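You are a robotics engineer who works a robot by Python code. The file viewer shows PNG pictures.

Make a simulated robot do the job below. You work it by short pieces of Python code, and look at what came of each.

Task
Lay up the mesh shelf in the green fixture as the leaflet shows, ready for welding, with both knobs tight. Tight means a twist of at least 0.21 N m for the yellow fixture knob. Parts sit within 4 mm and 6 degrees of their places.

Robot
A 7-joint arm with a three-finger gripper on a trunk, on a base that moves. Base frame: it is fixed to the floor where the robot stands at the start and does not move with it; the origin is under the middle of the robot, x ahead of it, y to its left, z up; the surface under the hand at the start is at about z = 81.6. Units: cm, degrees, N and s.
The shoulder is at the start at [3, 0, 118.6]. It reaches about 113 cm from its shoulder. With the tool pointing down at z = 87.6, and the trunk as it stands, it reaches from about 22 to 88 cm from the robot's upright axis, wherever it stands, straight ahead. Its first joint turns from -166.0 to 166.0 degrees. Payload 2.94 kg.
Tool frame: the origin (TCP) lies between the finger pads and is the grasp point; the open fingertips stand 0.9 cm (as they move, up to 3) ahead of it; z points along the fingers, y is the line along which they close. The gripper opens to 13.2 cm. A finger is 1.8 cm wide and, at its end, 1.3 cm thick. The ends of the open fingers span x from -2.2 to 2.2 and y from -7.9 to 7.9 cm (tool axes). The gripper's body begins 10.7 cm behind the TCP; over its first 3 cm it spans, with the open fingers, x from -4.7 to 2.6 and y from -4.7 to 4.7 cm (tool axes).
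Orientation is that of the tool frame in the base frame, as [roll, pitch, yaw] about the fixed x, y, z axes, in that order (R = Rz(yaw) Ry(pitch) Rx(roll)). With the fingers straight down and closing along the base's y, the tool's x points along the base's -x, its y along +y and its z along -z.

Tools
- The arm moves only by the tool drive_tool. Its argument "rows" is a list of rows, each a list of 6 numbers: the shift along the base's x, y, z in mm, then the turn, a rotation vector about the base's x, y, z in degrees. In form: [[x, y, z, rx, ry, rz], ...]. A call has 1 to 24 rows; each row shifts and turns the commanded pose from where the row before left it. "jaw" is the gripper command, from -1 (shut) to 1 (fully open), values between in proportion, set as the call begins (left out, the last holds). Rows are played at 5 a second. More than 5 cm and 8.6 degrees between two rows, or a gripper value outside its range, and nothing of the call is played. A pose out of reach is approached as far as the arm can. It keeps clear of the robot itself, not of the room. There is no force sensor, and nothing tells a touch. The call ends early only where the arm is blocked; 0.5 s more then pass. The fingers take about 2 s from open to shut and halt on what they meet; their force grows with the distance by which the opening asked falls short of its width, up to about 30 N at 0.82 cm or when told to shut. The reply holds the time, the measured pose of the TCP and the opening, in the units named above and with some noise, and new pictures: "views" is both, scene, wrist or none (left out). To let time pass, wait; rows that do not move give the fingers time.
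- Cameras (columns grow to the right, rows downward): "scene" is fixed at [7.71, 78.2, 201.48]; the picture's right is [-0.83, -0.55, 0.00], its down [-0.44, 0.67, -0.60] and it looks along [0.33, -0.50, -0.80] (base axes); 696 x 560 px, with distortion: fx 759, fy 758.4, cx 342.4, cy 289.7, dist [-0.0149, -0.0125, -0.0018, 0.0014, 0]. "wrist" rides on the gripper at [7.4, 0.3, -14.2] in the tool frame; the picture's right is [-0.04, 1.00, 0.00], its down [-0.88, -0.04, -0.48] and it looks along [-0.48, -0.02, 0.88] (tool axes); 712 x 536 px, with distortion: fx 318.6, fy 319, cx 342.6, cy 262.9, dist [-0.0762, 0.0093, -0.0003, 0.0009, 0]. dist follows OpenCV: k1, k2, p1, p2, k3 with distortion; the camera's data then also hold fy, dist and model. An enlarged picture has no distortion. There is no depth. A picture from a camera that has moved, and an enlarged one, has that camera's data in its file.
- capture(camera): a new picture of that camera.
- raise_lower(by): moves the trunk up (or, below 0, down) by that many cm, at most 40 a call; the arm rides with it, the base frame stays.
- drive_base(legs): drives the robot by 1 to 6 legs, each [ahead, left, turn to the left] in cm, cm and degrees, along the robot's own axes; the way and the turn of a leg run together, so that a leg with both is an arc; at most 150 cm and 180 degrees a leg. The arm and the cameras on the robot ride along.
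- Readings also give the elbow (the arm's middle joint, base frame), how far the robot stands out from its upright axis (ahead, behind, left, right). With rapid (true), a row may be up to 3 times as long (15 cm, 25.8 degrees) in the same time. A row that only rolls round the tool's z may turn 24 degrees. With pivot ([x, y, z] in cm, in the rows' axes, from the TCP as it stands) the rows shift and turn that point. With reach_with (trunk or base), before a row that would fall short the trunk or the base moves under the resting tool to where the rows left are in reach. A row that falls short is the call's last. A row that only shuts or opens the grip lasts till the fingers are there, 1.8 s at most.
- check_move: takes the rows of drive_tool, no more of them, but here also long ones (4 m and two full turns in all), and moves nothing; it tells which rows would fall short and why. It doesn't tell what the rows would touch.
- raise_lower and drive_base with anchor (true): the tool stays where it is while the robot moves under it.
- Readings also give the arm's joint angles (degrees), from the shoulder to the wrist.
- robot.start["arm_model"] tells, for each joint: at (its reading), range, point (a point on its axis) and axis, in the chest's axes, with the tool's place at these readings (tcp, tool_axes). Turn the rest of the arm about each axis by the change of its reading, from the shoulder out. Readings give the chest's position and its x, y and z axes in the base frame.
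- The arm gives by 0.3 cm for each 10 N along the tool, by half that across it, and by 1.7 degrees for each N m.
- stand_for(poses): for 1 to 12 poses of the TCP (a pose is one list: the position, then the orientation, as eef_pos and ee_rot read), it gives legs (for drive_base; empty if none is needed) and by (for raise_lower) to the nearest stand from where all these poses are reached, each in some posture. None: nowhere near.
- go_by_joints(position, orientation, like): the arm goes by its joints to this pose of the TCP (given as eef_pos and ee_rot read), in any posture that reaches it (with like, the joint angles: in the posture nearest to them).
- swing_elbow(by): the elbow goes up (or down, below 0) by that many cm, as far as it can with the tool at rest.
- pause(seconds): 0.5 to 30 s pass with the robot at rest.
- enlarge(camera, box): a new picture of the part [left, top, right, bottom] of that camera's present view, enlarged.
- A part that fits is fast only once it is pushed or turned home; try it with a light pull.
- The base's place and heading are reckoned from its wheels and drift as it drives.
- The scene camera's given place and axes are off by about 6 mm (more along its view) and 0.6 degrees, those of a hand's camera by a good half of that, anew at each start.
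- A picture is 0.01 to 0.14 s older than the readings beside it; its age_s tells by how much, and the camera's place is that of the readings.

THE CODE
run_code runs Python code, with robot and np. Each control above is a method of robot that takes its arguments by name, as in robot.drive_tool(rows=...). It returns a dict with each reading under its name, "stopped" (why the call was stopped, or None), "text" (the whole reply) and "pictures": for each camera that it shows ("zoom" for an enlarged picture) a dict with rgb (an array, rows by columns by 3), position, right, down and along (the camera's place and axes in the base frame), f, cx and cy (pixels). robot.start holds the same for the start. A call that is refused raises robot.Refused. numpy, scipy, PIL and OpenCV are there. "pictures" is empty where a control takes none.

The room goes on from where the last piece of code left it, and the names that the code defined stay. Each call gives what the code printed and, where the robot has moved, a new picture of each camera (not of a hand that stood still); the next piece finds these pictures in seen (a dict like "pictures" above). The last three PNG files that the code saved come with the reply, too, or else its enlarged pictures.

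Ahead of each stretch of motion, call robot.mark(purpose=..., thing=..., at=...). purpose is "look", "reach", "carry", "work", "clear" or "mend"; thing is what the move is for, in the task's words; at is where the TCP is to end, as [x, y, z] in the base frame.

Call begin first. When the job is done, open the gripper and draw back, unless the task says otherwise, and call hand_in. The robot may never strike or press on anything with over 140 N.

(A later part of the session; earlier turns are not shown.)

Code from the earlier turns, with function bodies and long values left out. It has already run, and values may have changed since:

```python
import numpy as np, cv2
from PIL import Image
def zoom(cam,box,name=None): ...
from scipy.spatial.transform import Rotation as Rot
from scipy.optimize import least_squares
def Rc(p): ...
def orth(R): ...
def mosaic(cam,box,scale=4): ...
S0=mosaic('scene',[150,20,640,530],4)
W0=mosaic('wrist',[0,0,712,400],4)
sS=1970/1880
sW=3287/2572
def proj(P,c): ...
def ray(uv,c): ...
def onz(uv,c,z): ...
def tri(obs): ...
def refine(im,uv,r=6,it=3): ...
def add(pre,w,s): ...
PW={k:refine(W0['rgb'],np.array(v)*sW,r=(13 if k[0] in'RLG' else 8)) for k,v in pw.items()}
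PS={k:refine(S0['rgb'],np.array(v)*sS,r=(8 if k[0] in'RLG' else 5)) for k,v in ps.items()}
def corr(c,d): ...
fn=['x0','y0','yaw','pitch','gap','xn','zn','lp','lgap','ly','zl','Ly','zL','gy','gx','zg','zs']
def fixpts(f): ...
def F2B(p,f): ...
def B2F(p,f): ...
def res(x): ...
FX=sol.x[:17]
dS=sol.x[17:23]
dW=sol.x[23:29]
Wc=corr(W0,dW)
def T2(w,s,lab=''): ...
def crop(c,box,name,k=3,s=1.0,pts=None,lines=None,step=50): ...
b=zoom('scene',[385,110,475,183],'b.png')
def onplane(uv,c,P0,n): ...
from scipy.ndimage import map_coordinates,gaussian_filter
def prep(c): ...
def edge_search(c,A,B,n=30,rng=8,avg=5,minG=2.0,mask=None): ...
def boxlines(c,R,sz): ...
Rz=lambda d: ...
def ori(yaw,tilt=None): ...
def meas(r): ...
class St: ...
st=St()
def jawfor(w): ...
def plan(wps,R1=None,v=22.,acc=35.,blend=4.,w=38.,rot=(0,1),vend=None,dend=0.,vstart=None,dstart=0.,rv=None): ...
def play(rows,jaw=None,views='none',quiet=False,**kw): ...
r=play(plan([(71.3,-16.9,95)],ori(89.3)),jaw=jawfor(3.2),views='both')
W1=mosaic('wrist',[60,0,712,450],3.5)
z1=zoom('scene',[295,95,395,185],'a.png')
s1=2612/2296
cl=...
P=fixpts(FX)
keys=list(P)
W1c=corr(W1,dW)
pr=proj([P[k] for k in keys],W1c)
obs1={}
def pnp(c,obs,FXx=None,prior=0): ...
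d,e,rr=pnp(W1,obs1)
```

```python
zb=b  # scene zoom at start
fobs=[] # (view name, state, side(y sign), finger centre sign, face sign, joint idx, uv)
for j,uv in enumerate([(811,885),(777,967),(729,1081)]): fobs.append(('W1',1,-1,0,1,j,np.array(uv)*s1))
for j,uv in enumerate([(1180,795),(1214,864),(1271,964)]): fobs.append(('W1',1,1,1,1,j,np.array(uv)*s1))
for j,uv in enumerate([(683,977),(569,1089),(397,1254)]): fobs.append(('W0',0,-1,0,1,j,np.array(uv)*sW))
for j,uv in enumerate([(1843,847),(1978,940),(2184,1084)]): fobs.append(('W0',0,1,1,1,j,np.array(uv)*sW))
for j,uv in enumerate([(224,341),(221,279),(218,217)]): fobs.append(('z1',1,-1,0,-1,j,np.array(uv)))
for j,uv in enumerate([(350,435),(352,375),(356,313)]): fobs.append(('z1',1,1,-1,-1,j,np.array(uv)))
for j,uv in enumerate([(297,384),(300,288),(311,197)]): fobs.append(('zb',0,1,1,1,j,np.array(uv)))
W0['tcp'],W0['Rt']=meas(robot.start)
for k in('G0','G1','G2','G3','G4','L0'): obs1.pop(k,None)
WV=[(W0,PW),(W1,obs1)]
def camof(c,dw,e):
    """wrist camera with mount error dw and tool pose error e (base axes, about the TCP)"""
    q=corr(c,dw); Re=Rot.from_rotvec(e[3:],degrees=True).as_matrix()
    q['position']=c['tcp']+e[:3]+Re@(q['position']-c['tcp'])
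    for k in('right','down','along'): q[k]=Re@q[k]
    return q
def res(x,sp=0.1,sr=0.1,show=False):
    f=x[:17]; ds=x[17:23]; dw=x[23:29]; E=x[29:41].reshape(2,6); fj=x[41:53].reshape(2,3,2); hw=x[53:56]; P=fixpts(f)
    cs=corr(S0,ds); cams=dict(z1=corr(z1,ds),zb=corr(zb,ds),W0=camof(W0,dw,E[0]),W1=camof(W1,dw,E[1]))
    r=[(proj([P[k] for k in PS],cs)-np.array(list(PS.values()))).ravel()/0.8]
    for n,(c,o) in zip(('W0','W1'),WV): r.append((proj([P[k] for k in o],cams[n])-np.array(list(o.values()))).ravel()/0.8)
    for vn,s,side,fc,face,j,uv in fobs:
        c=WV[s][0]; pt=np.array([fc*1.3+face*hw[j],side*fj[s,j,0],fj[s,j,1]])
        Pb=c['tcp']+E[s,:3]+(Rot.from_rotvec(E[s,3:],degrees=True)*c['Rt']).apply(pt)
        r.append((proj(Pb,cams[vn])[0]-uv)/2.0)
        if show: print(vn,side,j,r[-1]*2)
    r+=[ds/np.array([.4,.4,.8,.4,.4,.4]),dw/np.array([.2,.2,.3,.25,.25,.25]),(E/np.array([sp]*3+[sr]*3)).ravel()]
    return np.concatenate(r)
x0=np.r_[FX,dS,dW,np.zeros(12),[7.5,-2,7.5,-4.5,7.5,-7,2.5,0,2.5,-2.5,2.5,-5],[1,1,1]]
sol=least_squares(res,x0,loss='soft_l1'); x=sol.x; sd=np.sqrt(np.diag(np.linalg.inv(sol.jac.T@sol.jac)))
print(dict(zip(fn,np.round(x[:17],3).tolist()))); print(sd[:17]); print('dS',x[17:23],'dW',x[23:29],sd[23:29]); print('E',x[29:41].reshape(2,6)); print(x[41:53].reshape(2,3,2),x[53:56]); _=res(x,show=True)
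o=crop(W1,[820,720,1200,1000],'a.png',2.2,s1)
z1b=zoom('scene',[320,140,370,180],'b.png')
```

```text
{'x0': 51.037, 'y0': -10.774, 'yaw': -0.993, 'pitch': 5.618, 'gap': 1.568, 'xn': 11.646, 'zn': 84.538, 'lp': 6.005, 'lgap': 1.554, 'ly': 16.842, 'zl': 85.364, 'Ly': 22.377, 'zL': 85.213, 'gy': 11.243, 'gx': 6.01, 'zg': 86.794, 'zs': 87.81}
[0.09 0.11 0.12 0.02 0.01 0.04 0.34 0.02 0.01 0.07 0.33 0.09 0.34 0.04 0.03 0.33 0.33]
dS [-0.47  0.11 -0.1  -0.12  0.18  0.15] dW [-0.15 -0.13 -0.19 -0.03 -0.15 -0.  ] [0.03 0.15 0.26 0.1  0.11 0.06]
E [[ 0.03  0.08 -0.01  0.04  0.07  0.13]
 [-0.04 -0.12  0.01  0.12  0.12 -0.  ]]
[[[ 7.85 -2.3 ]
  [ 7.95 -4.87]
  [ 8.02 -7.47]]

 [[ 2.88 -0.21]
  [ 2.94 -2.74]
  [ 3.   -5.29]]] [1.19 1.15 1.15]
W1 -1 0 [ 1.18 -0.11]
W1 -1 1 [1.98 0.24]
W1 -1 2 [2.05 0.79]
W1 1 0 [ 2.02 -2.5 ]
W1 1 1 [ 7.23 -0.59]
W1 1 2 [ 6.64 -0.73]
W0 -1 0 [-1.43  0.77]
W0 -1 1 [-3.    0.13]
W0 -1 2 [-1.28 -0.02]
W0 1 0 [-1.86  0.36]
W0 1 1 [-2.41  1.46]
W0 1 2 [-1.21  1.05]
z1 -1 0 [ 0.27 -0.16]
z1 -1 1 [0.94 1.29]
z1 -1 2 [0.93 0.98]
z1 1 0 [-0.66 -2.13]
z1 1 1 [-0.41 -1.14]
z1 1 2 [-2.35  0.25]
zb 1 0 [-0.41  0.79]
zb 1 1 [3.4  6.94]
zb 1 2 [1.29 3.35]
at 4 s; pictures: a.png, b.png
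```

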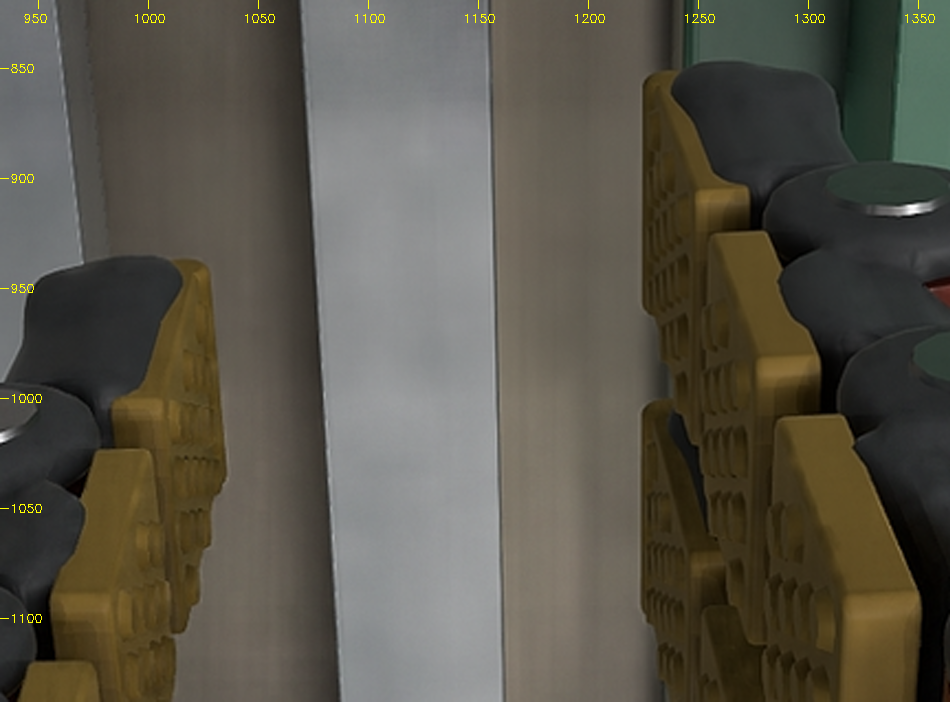

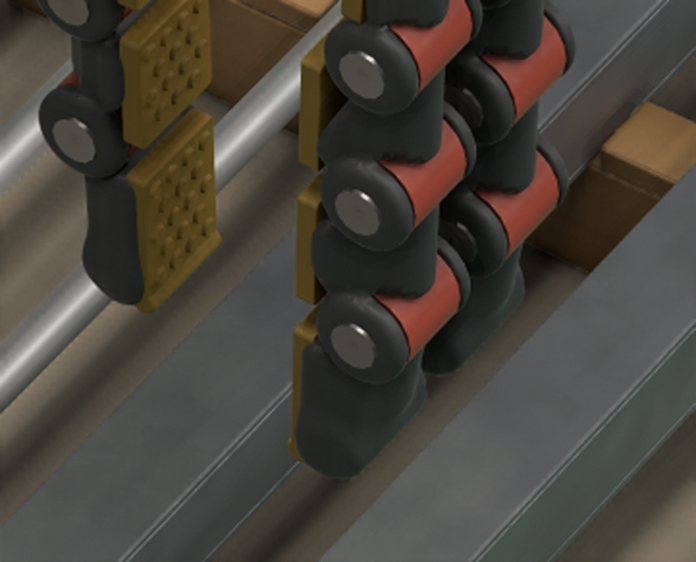

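```python
FX=x[:17].copy(); dS=x[17:23].copy(); dW=x[23:29].copy(); E=x[29:41].reshape(2,6).copy()
Sc=corr(S0,dS); Wc=camof(W0,dW,E[0]); W1c=camof(W1,dW,E[1]); zc=corr(z1b,dS)
def totool(P,c,e=np.zeros(6)): return (Rot.from_rotvec(e[3:],degrees=True)*c['Rt']).inv().apply(np.array(P)-c['tcp']-e[:3])
for s_,w_ in[((148,311),(1034,1037)),((219,243),(1025,939))]:
    Pp,e=tri([(s_,zc),(w_,W1c)]); print(Pp,e,totool(Pp,W1,E[1]))
def fitbox(c0,yaw0,sz,edges,free_sz=(),rngs=(8,4,3),tilt=False,R0=None):
    """edges: list of (cam, cornerA signs, cornerB signs, t0,t1)"""
    x=np.r_[c0,0,0,yaw0,sz].astype(float); xi=x.copy()
    def V(x,s): return x[:3]+Rot.from_euler('xyz',x[3:6],degrees=True).apply(np.array(s)*x[6:9]/2)
    sig=np.array([1,1,1]+[2 if tilt else 1e-3]*2+[3]+[.3 if i in free_sz else 1e-3 for i in range(3)])
    for rg in rngs:
        M=[]
        for cam,a,b,t0,t1 in edges:
            A,B=V(x,a),V(x,b); n=int(np.clip(np.linalg.norm(B-A)*(t1-t0)*1.5,5,25))
            pts=edge_search(cam,A+(B-A)*t0,A+(B-A)*t1,n=n,rng=rg,avg=4)
            M.append(np.array([p[1] for p in pts]).reshape(-1,2))
        def f(x,sep=False):
            r=[]
            for (cam,a,b,t0,t1),U in zip(edges,M):
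                A,B=V(x,a),V(x,b); pa,pb=proj([A+(B-A)*t0,A+(B-A)*t1],cam); d=(pb-pa)/np.linalg.norm(pb-pa)
                r.append((U-pa)@np.array([-d[1],d[0]]))
            return r if sep else np.concatenate(r+[(x-xi)/sig])
        x=least_squares(f,x,loss='cauchy').x
    return x,[(len(r),round(float(np.median(r)),1) if len(r) else None) for r in f(x,True)]
for nm,c0 in(('t1',(71.25,-17.0,83.2)),('t2',(75.75,-17.05,83.2))):
    ed=[(Sc,(1,-1,1),(1,1,1),.1,.98),(Sc,(-1,-1,-1),(-1,1,-1),.2,.98),(Sc,(-1,1,1),(1,1,1),.2,.8),(Sc,(-1,1,-1),(1,1,-1),.2,.8),
        (Wc,(1,-1,1),(1,1,1),.25,.95),(Wc,(-1,-1,-1),(-1,1,-1),.25,.95),(W1c,(1,-1,1),(1,1,1),.25,.98),(W1c,(-1,-1,1),(-1,1,1),.25,.98),(W1c,(-1,1,1),(1,1,1),.2,.8),(corr(z1,dS),(-1,-1,1),(1,-1,1),.3,.9)]
    xb,info=fitbox(c0,-0.8,(2,50,2),ed,free_sz=(0,1,2),rngs=(10,5,3),tilt=True); print(nm,xb,info)
    globals()[nm]=xb
```

```text
[ 72.68 -16.03  92.36] [np.float64(0.02107637177315202), np.float64(0.021076371773177182)] [-0.91 -1.75  2.88]
[ 72.65 -17.83  92.33] [np.float64(0.0019882742797306895), np.float64(0.0019882742797772694)] [ 0.9  -1.73  2.91]
t1 [ 71.21 -17.05  83.44  -0.25   5.59  -1.11   1.96  50.01   1.92] [(25, -0.0), (25, 0.1), (5, -0.2), (5, 2.5), (25, -0.0), (25, -0.2), (25, 0.1), (25, 0.1), (5, -0.8), (2, 0.0)]
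t2 [ 75.71 -17.09  83.44  -0.28   4.16  -1.17   1.98  49.96   1.92] [(25, 0.2), (25, 0.1), (5, 0.1), (5, 1.7), (25, -0.4), (25, -0.1), (19, 0.1), (23, 0.0), (5, -1.1), (5, -0.0)]
at 4 s; pictures: none, as the robot has not moved
```

```python
for nm,c0 in(('t1',(71.25,-17.0,83.3)),('t2',(75.75,-17.05,83.3))):
    ed=[(Sc,(1,-1,1),(1,1,1),.1,.98),(Sc,(-1,-1,-1),(-1,1,-1),.2,.98),(Sc,(-1,1,1),(1,1,1),.2,.8),(Sc,(-1,1,-1),(1,1,-1),.2,.8),
        (Wc,(1,-1,1),(1,1,1),.25,.95),(Wc,(-1,-1,-1),(-1,1,-1),.25,.95),(W1c,(1,-1,1),(1,1,1),.25,.98),(W1c,(-1,-1,1),(-1,1,1),.25,.98),(W1c,(-1,1,1),(1,1,1),.2,.8),(corr(z1,dS),(-1,-1,1),(1,-1,1),.3,.9)]
    xb,info=fitbox(c0,-1.1,(2,50,2),ed,free_sz=(0,1,2),rngs=(10,5,3)); print(nm,xb,info)
    globals()[nm]=xb
L=boxlines(t1[:3],Rz(t1[5]),t1[6:])+boxlines(t2[:3],Rz(t2[5]),t2[6:])
za=corr(zoom('scene',[240,240,290,280]),dS)
o=crop(za,[0,0,696,562],'a.png',1.3,lines=L,step=100)
o=crop(corr(z1,dS),[400,80,696,400],'b.png',2.5,lines=L,step=100)
o=crop(W1c,[700,1050,1200,1450],'c.png',1.6,s1,lines=L,step=100)
```

```text
t1 [ 71.3  -17.12  83.28  -0.     0.    -1.02   1.95  50.18   2.02] [(25, -0.1), (25, -0.2), (5, -0.1), (5, 3.5), (25, -0.1), (25, 0.1), (25, 0.3), (25, 0.2), (5, -0.3), (2, 0.0)]
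t2 [ 75.79 -17.19  83.29  -0.     0.    -1.05   1.95  50.16   2.01] [(25, 0.6), (25, -0.2), (5, -0.3), (5, 2.3), (25, -0.4), (25, 0.2), (20, 0.1), (23, 0.3), (5, -0.1), (5, -0.0)]
at 4 s; pictures: a.png, b.png, c.png
```

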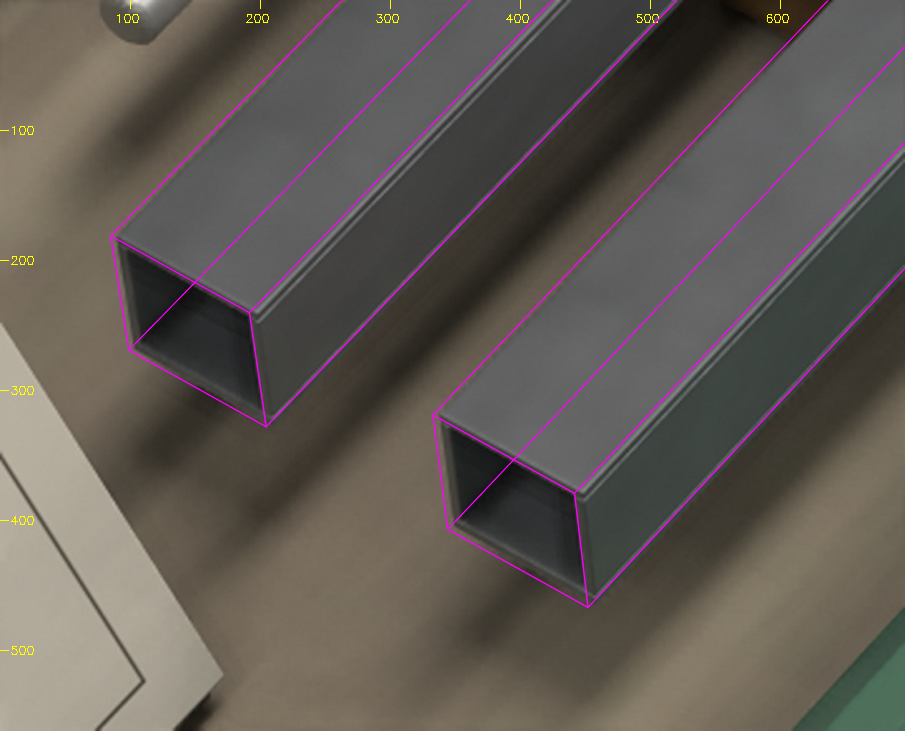

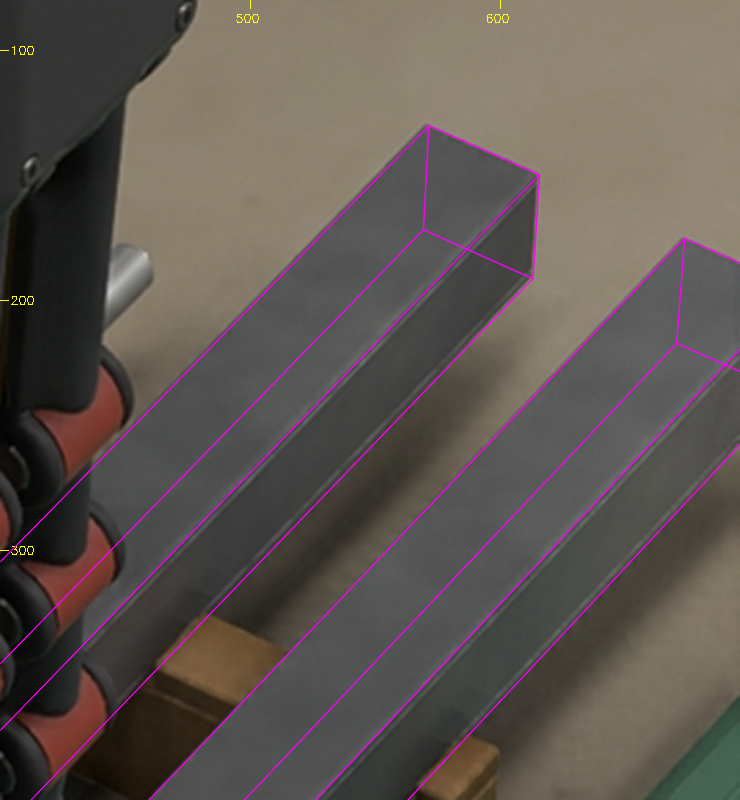

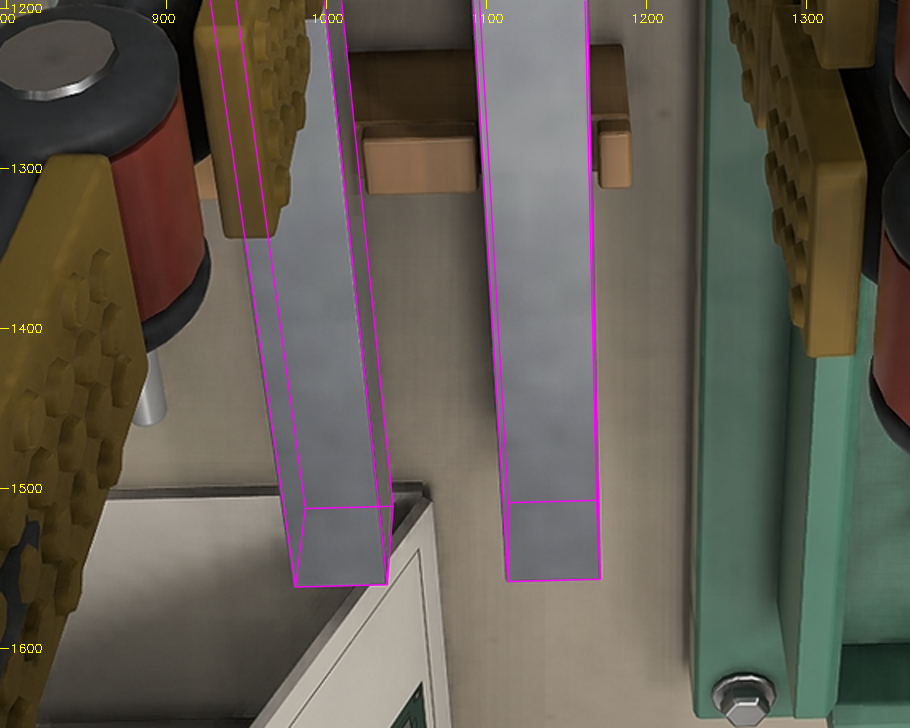

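```python
def off():
    p,R=meas(st.last); return p-st.p,(R*st.R.inv())
def go(wps,R1=None,jaw=None,views='none',**kw):
    """wps and R1 are wanted as measured; the standing offset of the arm is taken out"""
    o,Ro=off()
    return play(plan([np.array(w,float)-o for w in wps],None if R1 is None else Ro.inv()*R1,**kw),jaw=jaw,views=views)
r=go([(71.32,-17.03,86.35)],ori(88.98),v=12,acc=25,views='both')
print(r['eef_pos'],r['ee_rot'])
z=zoom('scene',[310,160,370,208],'a.png'); w=zoom('wrist',[270,150,430,270],'b.png')
```

```text
code11:39: RuntimeWarning: divide by zero encountered in divide
  T=np.r_[0,np.cumsum(2*ds/(vm[1:]+vm[:-1]))]
Traceback (most recent call last):
  File "code18", line 8, in <module>
    r=go([(71.32,-17.03,86.35)],ori(88.98),v=12,acc=25,views='both')
  File "code18", line 7, in go
    return play(plan([np.array(w,float)-o for w in wps],None if R1 is None else Ro.inv()*R1,**kw),jaw=jaw,views=views)
                ~~~~^^^^^^^^^^^^^^^^^^^^^^^^^^^^^^^^^^^^^^^^^^^^^^^^^^^^^^^^^^^^^^^^^^^^^^^^^^^^^
  File "code11", line 40, in plan
    n=max(1,int(np.ceil(T[-1]/0.2))); tt=np.linspace(0,T[-1],n+1)
            ~~~^^^^^^^^^^^^^^^^^^^^
OverflowError: cannot convert float infinity to integer
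at 4 s; pictures: none, as the robot has not moved
```

```python
_plan=plan
def plan(wps,R1=None,**kw):
    for k in('v','acc','w','vend','vstart'):
        if kw.get(k) is not None: kw[k]=float(kw[k])
    return _plan(wps,R1,**kw)
r=go([(71.32,-17.03,86.35)],ori(88.98),v=12,acc=25,views='both')
print(r['eef_pos'],r['ee_rot'])
z=zoom('scene',[310,160,370,208],'a.png'); w=zoom('wrist',[270,150,430,270],'b.png')
```

```text
t 6.1 n 7 cmd [ 71.64 -17.12  86.11] meas-cmd [-0.27  0.06  0.14] [-0.1   0.1  -0.18] gap 3.2 j [14.0, 44.0, 22.4, 68.7, -0.2, 44.6, -102.8] base [0.05, -0.34, -0.1] [0.84, -0.17, 118.51]
[71.37, -17.06, 86.25] [180.0, -0.2, -91.2]
at 6 s; pictures: scene, wrist, a.png, b.png
```

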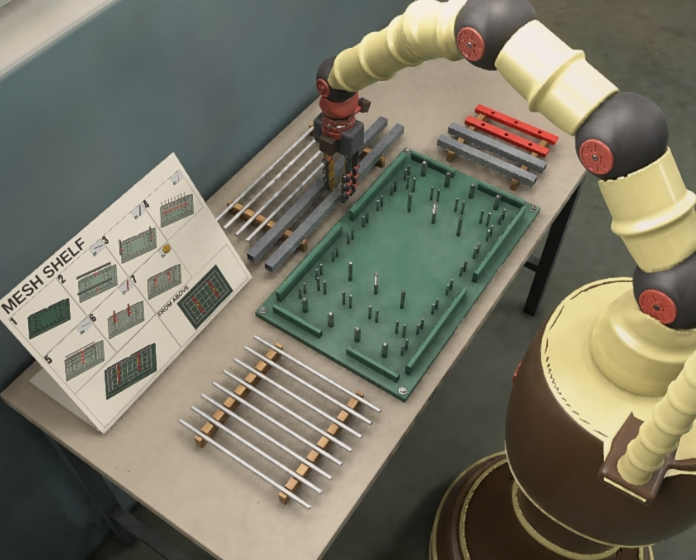

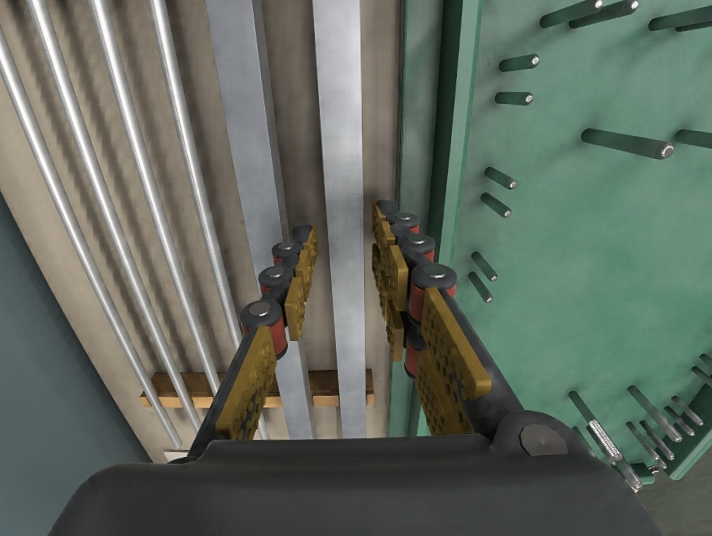

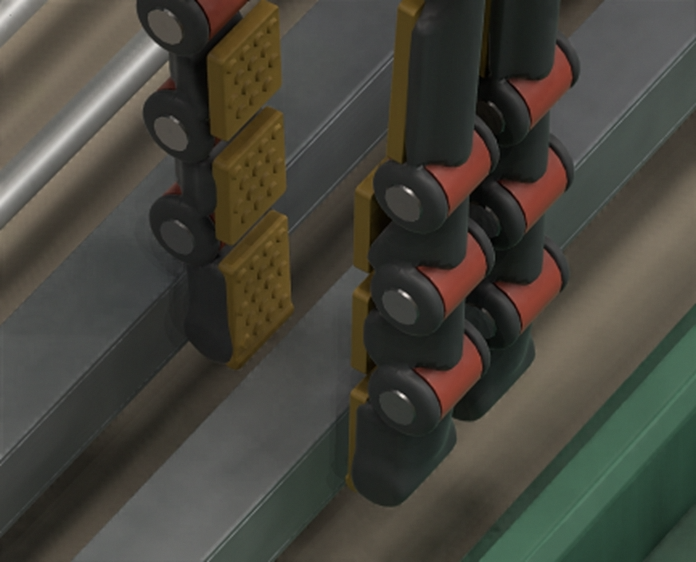

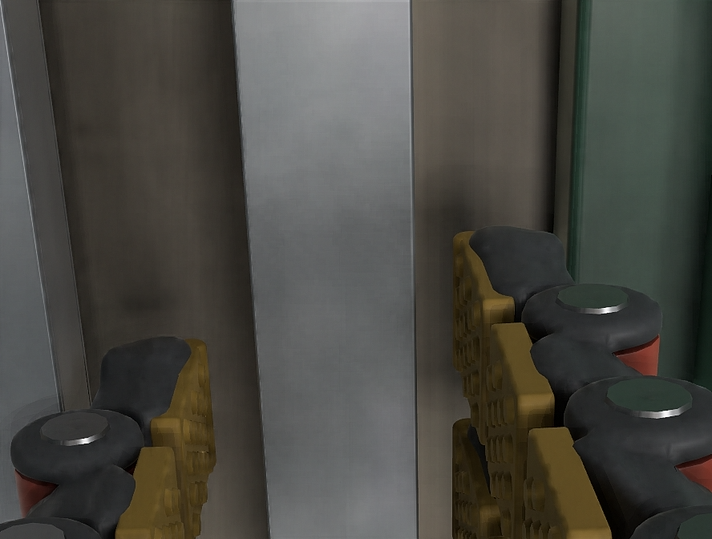

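```python
print('leaflet foot',onz(np.array([(394,990),(2,1400)])*sS,Sc,80.3), 'top corner',tri([(np.array((93,511))*sS,Sc),(np.array((1730,1440))*sW,Wc)]))
def grip(jaw=-1,n=1,views='none'):
    return play([[0]*6]*n,jaw=jaw,views=views)
r=grip(-1,1,'both')
z=zoom('scene',[310,160,370,208],'a.png'); w=zoom('wrist',[270,150,430,270],'b.png')
```

```text
leaflet foot [[74.6  10.01 80.3 ]
 [75.22 40.02 80.3 ]] top corner (array([ 88.87,   8.96, 100.21]), [np.float64(4.838493216294796), np.float64(4.838493216294806)])
t 7.3 n 1 cmd [ 71.64 -17.12  86.11] meas-cmd [-0.31  0.04  0.16] [-0.1   0.2  -0.18] gap 1.99 j [14.1, 44.0, 22.3, 68.7, -0.2, 44.7, -102.8] base [0.05, -0.34, -0.1] [0.83, -0.17, 118.51]
at 7 s; pictures: scene, wrist, a.png, b.png
```

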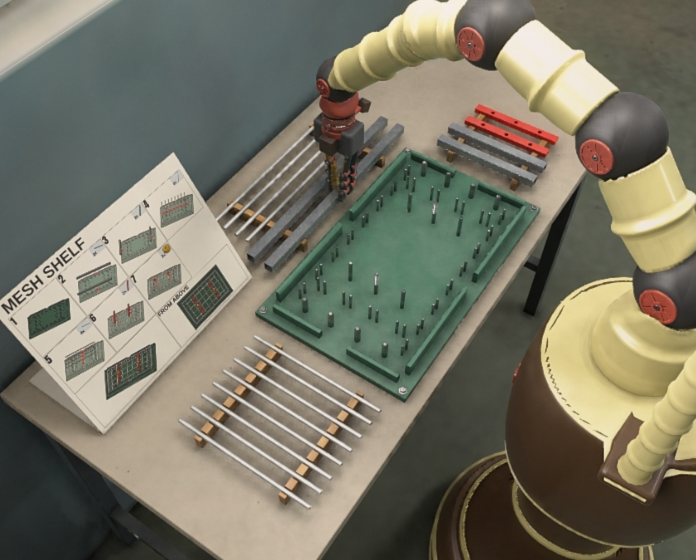

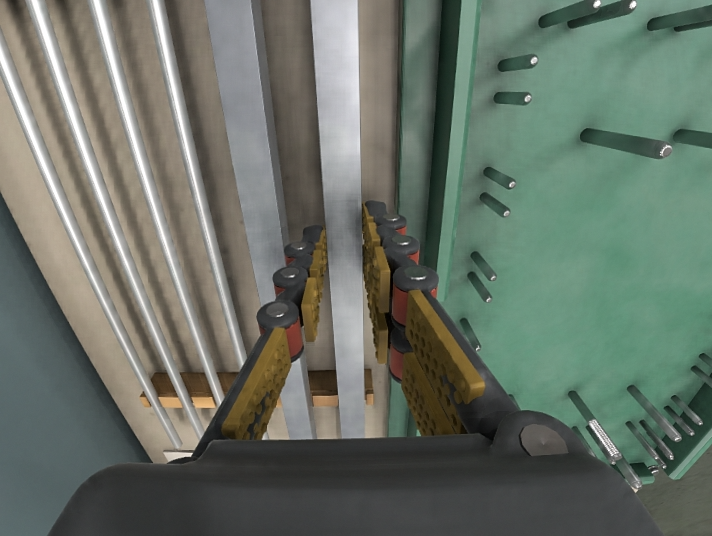

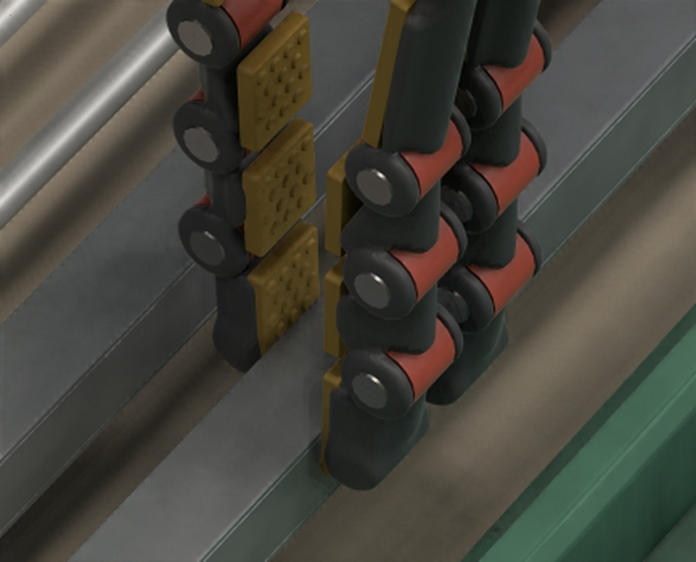

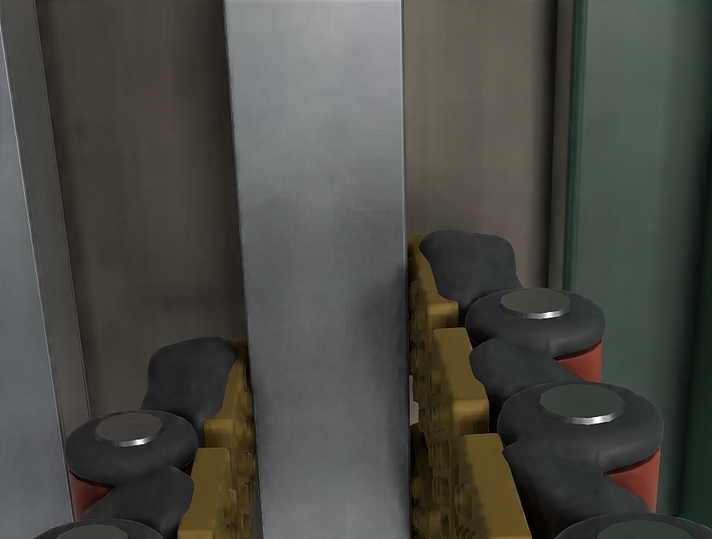

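```python
tg=F2B([13.06,0,89.5],FX); print(tg)
robot.mark(purpose='carry',thing='long tube',at=[tg[0],tg[1],87.6])
r=go([(71.33,-17.07,91.5),(tg[0],tg[1],91.5),tg],ori(90+FX[2]),v=14,acc=25,blend=[(3,3),(3,1.8)],views='both')
print(r['eef_pos'],r['ee_rot'])
za=zoom('scene',[255,255,335,320],'a.png'); zb2=zoom('scene',[360,130,440,195],'b.png')
```

```text
[ 64.09 -11.    89.5 ]
t 10.3 n 9 cmd [ 64.4  -11.04  89.34] meas-cmd [-0.03  0.13  0.17] [-0.1   0.2   0.11] gap 1.99 j [10.3, 30.3, 27.5, 83.2, 0.2, 38.7, -99.8] base [0.05, -0.34, -0.1] [0.81, -0.12, 118.51]
[64.37, -10.91, 89.51] [-180.0, 0.0, -90.7]
at 10 s; pictures: scene, wrist, a.png, b.png
```

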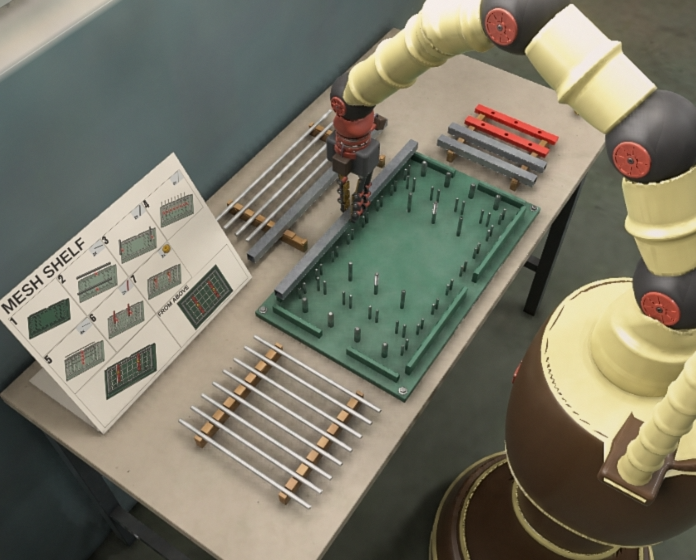

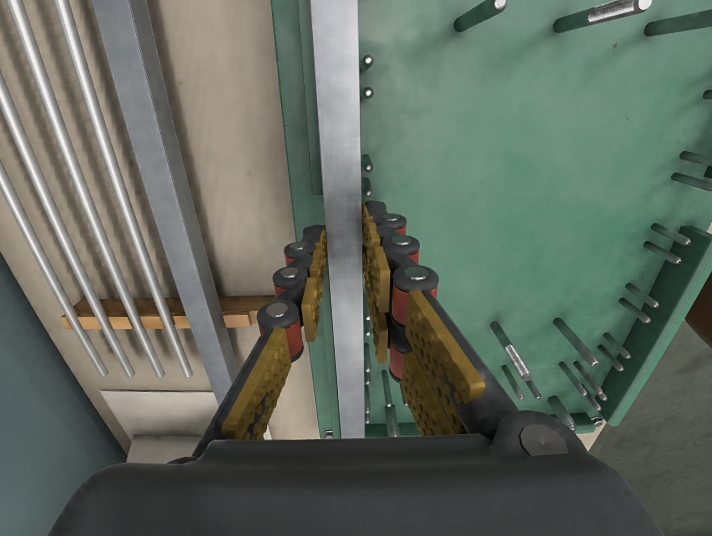

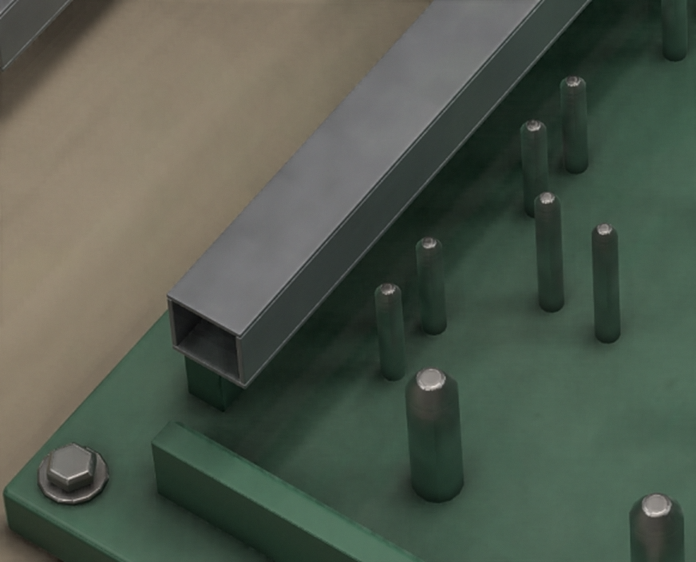

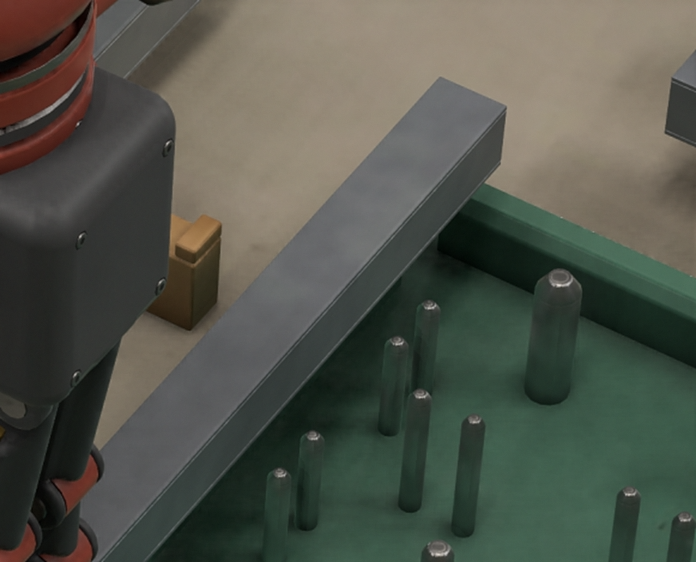

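```python
def findpins(c,cam,keys=None,srch=0.35,P=None):
    P=P or fixpts(FX); out={}; im=c['rgb']; H,W=im.shape[:2]
    g=im[...,0].astype(np.float32)
    for k in (keys or P):
        if k in('G1','G4'): continue
        q=Rc(cam)@(P[k]-cam['position'])
        if q[2]<5: continue
        s=cam['f']/np.linalg.norm(q)*(np.linalg.norm(q)/q[2])**1.2; u=proj(P[k],cam)[0]
        rr={'R':.42,'L':.42,'G':.33}.get(k[0],.24)*s; R_=int(srch*s+2*rr+2)
        x0,y0=int(u[0])-R_,int(u[1])-R_
        if x0<0 or y0<0 or x0+2*R_+1>W or y0+2*R_+1>H: continue
        pa=g[y0:y0+2*R_+1,x0:x0+2*R_+1]
        if pa.min()<2: continue
        d=gaussian_filter(pa,rr*0.4)-gaussian_filter(pa,rr*1.0)
        yy,xx=np.mgrid[y0:y0+2*R_+1,x0:x0+2*R_+1]; d[(xx-u[0])**2+(yy-u[1])**2>(srch*s)**2]=-99
        i=np.unravel_index(d.argmax(),d.shape)
        if d[i]<12: continue
        c0=np.array([xx[i],yy[i]],float)
        ring=np.abs(np.hypot(xx-c0[0],yy-c0[1])-1.25*rr)<1
        if (pa[ring]>gaussian_filter(pa,rr*.4)[i]-15).mean()>0.2: continue
        for it in range(4):
            m=(xx-c0[0])**2+(yy-c0[1])**2<=rr*rr; lo=np.percentile(pa[m],15); hi=np.percentile(pa[m],90)
            w=np.clip((pa-(lo+.35*(hi-lo)))/(.2*(hi-lo)+1e-3),0,1)*m
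            c0=np.array([(w*xx).sum(),(w*yy).sum()])/w.sum()
        out[k]=c0
    return out
def localize(c,verbose=True):
    e=np.zeros(6); P=fixpts(FX)
    for srch in(0.5,0.25):
        obs=findpins(c,camof(c,dW,e),srch=srch)
        if len(obs)<3: print('few pins',list(obs)); return camof(c,dW,np.zeros(6)),np.zeros(6),obs
        X=np.array([P[k] for k in obs]); U=np.array(list(obs.values()))
        s=least_squares(lambda e:np.r_[(proj(X,camof(c,dW,e))-U).ravel()/1.0,e/0.15],e,loss='cauchy'); e=s.x
    rr=s.fun[:-6].reshape(-1,2); good=np.linalg.norm(rr,axis=1)<3
    if verbose: print('pins',good.sum(),'/',len(obs),'rms',np.sqrt((rr[good]**2).mean()).round(2),'tool err',e)
    return camof(c,dW,e),e,{k:obs[k] for k,g in zip(obs,good) if g}
ALLV=[(W0,PW),(W1,obs1)]
def wview(box=(0,0,712,450),scale=3,name=None,loc=True):
    c=mosaic('wrist',list(box),scale); c['tcp'],c['Rt']=meas(st.last)
    if name: Image.fromarray(c['rgb']).save(name)
    if not loc: return camof(c,dW,np.zeros(6))
    cam,e,obs=localize(c); cam['e']=e
    ALLV.append(({k:v for k,v in c.items() if k not in('rgb','sm')},obs)); cam['obs']=obs
    return cam
def sview(pts,margin=12,scale=5):
    uv=proj(pts,corr(robot.start['pictures']['scene'],dS)); l,t=uv.min(0)-margin; r,b=uv.max(0)+margin
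    tw,th=696/scale*.92,560/scale*.92
    if r-l<tw: l,r=(l+r-tw)/2,(l+r+tw)/2
    if b-t<th: t,b=(t+b-th)/2,(t+b+th)/2
    return corr(mosaic('scene',[max(0,l),max(0,t),min(696,r),min(560,b)],scale),dS)
W2=wview((240,0,712,450))
print(list(W2['obs']))
S2=sview(F2B([(13,-27,88),(13,27,84),(10,27,82),(10,-27,82)],FX))
def tubeedges(S,W):
    return [(S,(1,-1,1),(1,1,1),.02,.2),(S,(1,-1,1),(1,1,1),.62,.98),(S,(-1,-1,-1),(-1,1,-1),.02,.35),(S,(-1,-1,-1),(-1,1,-1),.62,.98),(S,(-1,1,1),(1,1,1),.2,.8),(S,(-1,-1,1),(1,-1,1),.2,.8),(S,(-1,1,-1),(1,1,-1),.2,.8),
      (W,(1,-1,1),(1,1,1),.3,.48),(W,(-1,-1,1),(-1,1,1),.3,.44),(W,(1,-1,1),(1,1,1),.62,.88),(W,(-1,-1,1),(-1,1,1),.68,.88)]
p,R=meas(st.last)
xb,info=fitbox(p+[0,-.05,-3.0],-0.8,(1.97,50.15,2),tubeedges(S2,W2),rngs=(12,6,3),tilt=True); print(xb,info)
print('fix',B2F(xb[:3],FX),'yaw',xb[5]-FX[2])
L=boxlines(xb[:3],Rot.from_euler('xyz',xb[3:6],degrees=True).as_matrix(),xb[6:])
o=crop(corr(za,dS),[0,0,696,562],'a.png',1.2,lines=L,step=100);o=crop(corr(zb2,dS),[0,0,696,562],'b.png',1.2,lines=L,step=100)
```

```text
pins 19 / 22 rms 0.78 tool err [-0.13 -0.09 -0.06  0.15  0.25  0.01]
['f4', 'n10', 'f10', 'n11', 'f11', 'n12', 'f12', 'n13', 'f13', 'n14', 'f14', 'f15', 'l0', 'l1', 'l2', 'l3', 'l6', 'l7', 'G3']
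[ 64.25 -11.07  86.55   0.02  -0.32  -0.73   1.97  50.15   2.  ] [(13, 0.4), (25, -0.1), (24, 0.0), (25, -0.1), (5, -0.2), (5, -2.5), (5, 0.6), (13, -0.8), (10, 0.3), (18, 0.6), (14, -0.3)]
fix [13.21 -0.06 86.55] yaw 0.25869567361727885
at 10 s; pictures: a.png, b.png
```

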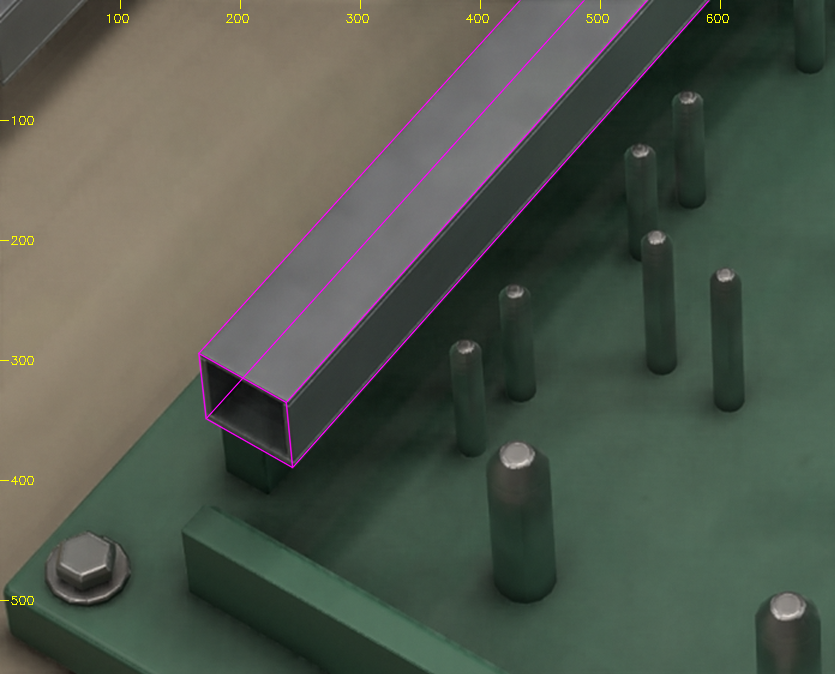

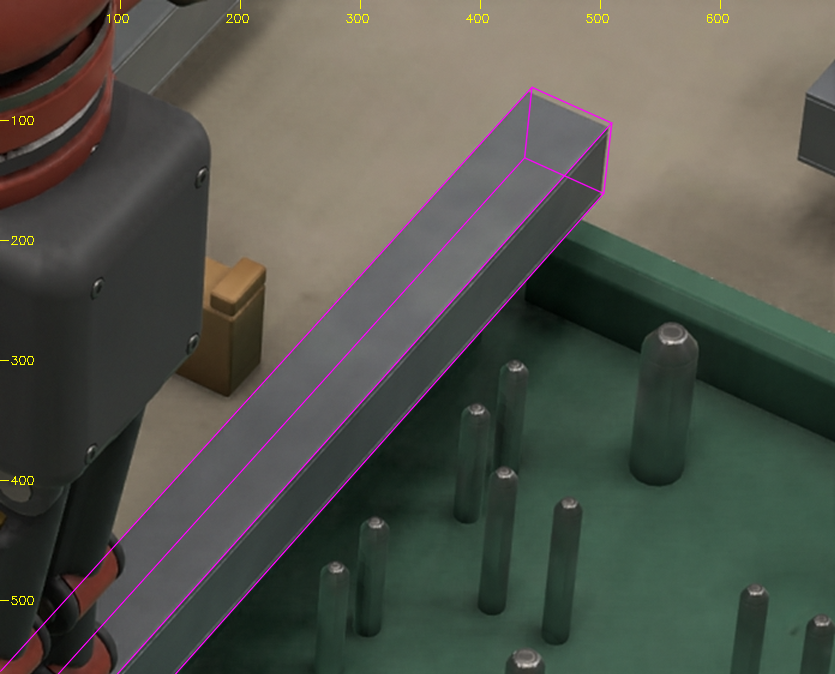

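```python
def rel(d,dyaw=0,jaw=None,views='none',rv=None,**kw):
    kw.setdefault('v',6); kw.setdefault('acc',15)
    d=np.atleast_2d(np.array(d,float))
    return play(plan(list(st.p+d),None,rv=[0,0,dyaw] if rv is None else rv,**kw),jaw=jaw,views=views)
r=rel([(-0.15,0,-0.5),(-0.15,0.0,-1.82)],-0.26,v=4,rot=(0,.4),views='both')
print(r['eef_pos'],r['ee_rot'])
W3=wview((240,0,712,450)); S3=sview(F2B([(13,-27,88),(13,27,84),(10,27,82),(10,-27,82)],FX))
p,R=meas(st.last)
xb,info=fitbox(p+[-.1,-.1,-3.0],-1.0,(1.97,50.05,2),tubeedges(S3,W3),rngs=(8,5,3),tilt=True); print(xb,info)
print('fix',B2F(xb[:3],FX),'yaw',xb[5]-FX[2])
za=zoom('scene',[255,255,335,320],'a.png'); zb2=zoom('scene',[325,180,385,228],'b.png')
```

```text
t 11.3 n 4 cmd [ 64.25 -11.04  87.52] meas-cmd [-0.13 -0.03  0.21] [0.   0.2  0.07] gap 1.99 j [10.4, 31.5, 28.3, 82.9, 0.2, 37.0, -99.8] base [0.05, -0.34, -0.1] [0.84, -0.13, 118.51]
[64.12, -11.07, 87.73] [-180.0, 0.1, -91.0]
pins 18 / 19 rms 0.65 tool err [ 0.01 -0.09 -0.08  0.13  0.25  0.03]
[ 64.08 -11.16  84.7    0.07  -0.47  -0.86   1.97  50.05   2.  ] [(13, 0.1), (25, -0.1), (24, -0.0), (25, -0.2), (5, -0.5), (5, -0.3), (5, 0.8), (13, -0.3), (10, 0.2), (18, 0.6), (14, -0.4)]
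fix [13.04 -0.16 84.7 ] yaw 0.13540173880159767
at 11 s; pictures: scene, wrist, a.png, b.png
```

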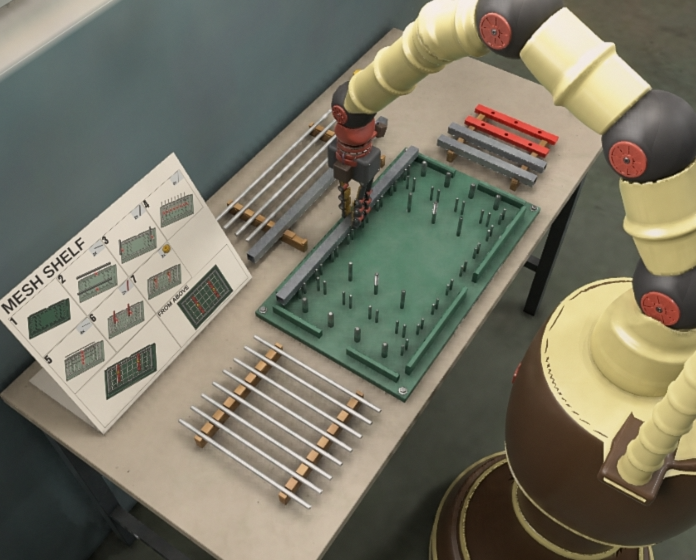

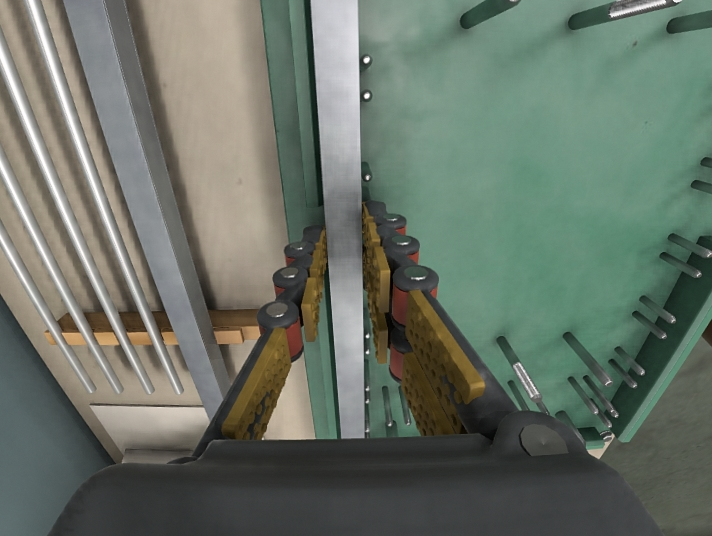

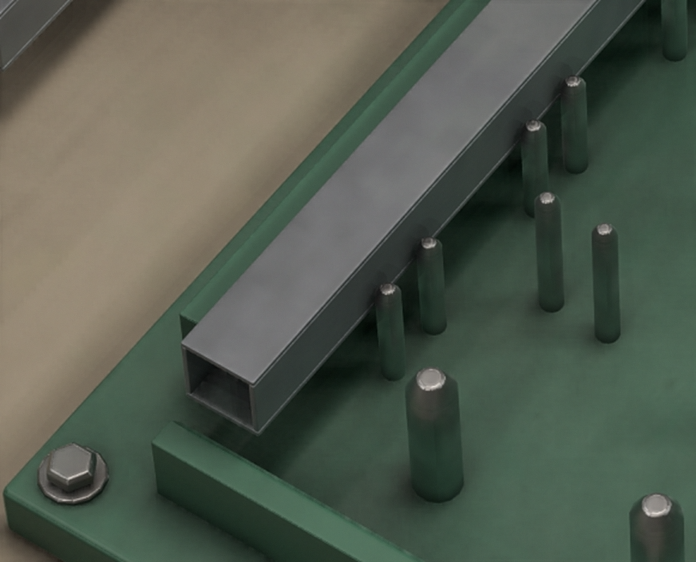

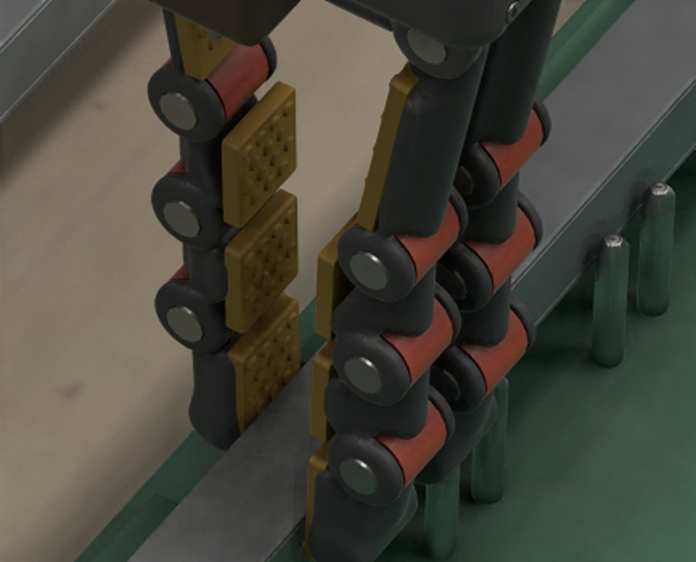

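```python
r=rel([(0.0,0.17,-0.12)],-0.08)
robot.mark(purpose='clear',thing='long tube',at=[64.1,-11,89])
r=grip(jawfor(3.2),1,'both')
S4=sview(F2B([(13,-27,88),(13,27,84),(10,27,82),(10,-27,82)],FX),scale=4)
Image.fromarray(S4['rgb']).save('a.png')
```

```text
t 12.1 n 2 cmd [ 64.25 -10.87  87.4 ] meas-cmd [-0.16  0.12  0.18] [0.   0.2  0.35] gap 1.99 j [10.2, 31.5, 28.4, 82.9, 0.2, 36.8, -99.6] base [0.05, -0.34, -0.1] [0.82, -0.12, 118.51]
t 12.8 n 1 cmd [ 64.25 -10.87  87.4 ] meas-cmd [-0.15  0.11  0.22] [-0.1   0.2   0.35] gap 3.15 j [10.2, 31.6, 28.3, 82.8, 0.2, 37.0, -99.5] base [0.05, -0.34, -0.1] [0.75, -0.11, 118.52]
at 13 s; pictures: scene, wrist, a.png
```

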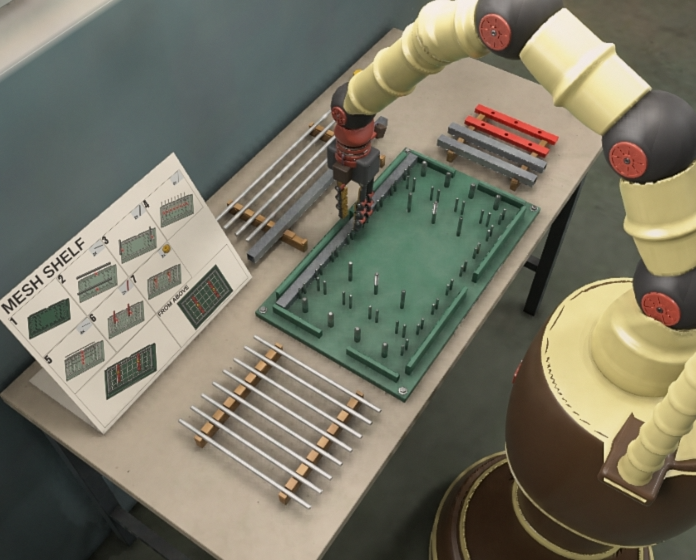

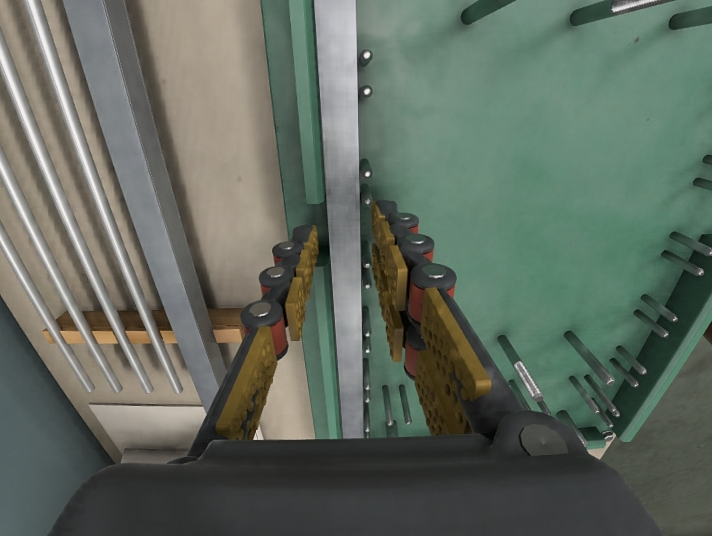

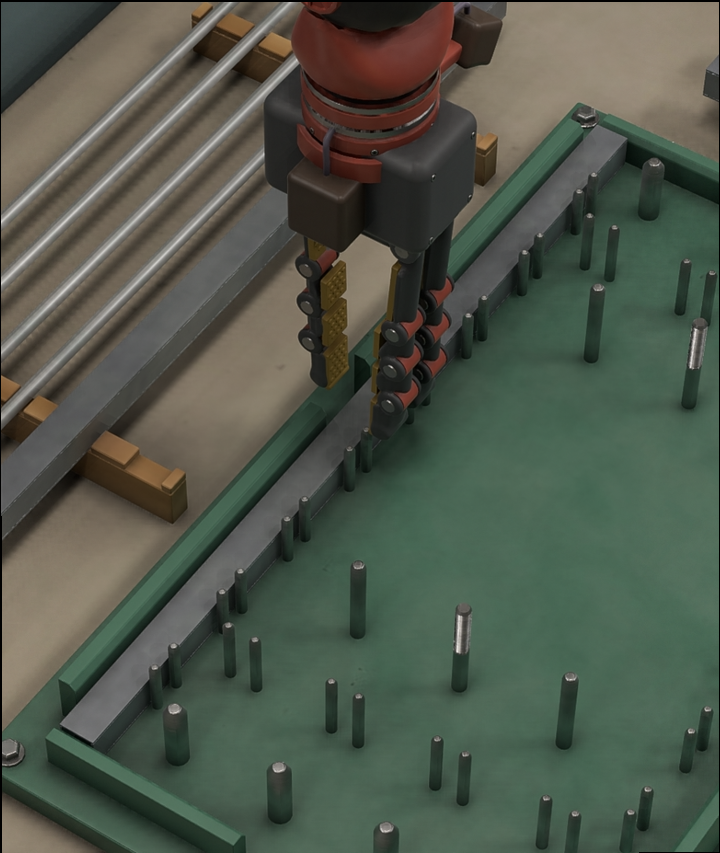

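```python
ed=[(S4,(1,-1,1),(1,1,1),.62,.98),(S4,(-1,-1,1),(-1,1,1),.62,.98),(S4,(-1,1,1),(1,1,1),.2,.8),(S4,(-1,-1,1),(1,-1,1),.2,.8),(S4,(1,-1,1),(1,1,1),.02,.2)]
print(B2F(onz([(62,726),(93,742),(626,141),(600,127)],S4,83.55),FX))
def goc(wps,R1=None,o=(-0.17,0.08,0.18),jaw=None,views='none',**kw):
    return play(plan([np.array(w,float)-np.array(o) for w in wps],R1,**kw),jaw=jaw,views=views)
robot.mark(purpose='reach',thing='long tube',at=[75.8,-17.1,86.35])
p,R=meas(st.last)
r=goc([(p[0]-.15,p[1],91),(75.82,-17.08,91),(75.82,-17.08,86.38)],Rot.from_rotvec([0.1,-0.15,0],degrees=True)*ori(89.0),o=(-0.3,0.06,0.15),v=16,acc=30,blend=[(2.5,3),(3,2.5)],vend=8,dend=2,views='both')
print(r['eef_pos'],r['ee_rot'])
```

```text
[[ 13.68  25.19  83.55]
 [ 11.88  25.11  83.55]
 [ 12.01 -24.7   83.55]
 [ 13.8  -24.85  83.55]]
t 15.9 n 10 cmd [ 76.12 -17.14  86.23] meas-cmd [-0.29  0.08  0.09] [-0.    0.05  0.1 ] gap 3.15 j [13.3, 50.4, 19.0, 60.0, 0.2, 50.2, -102.5] base [0.05, -0.34, -0.1] [0.78, -0.12, 118.52]
[75.83, -17.06, 86.32] [-179.9, 0.1, -90.9]
at 16 s; pictures: scene, wrist
```

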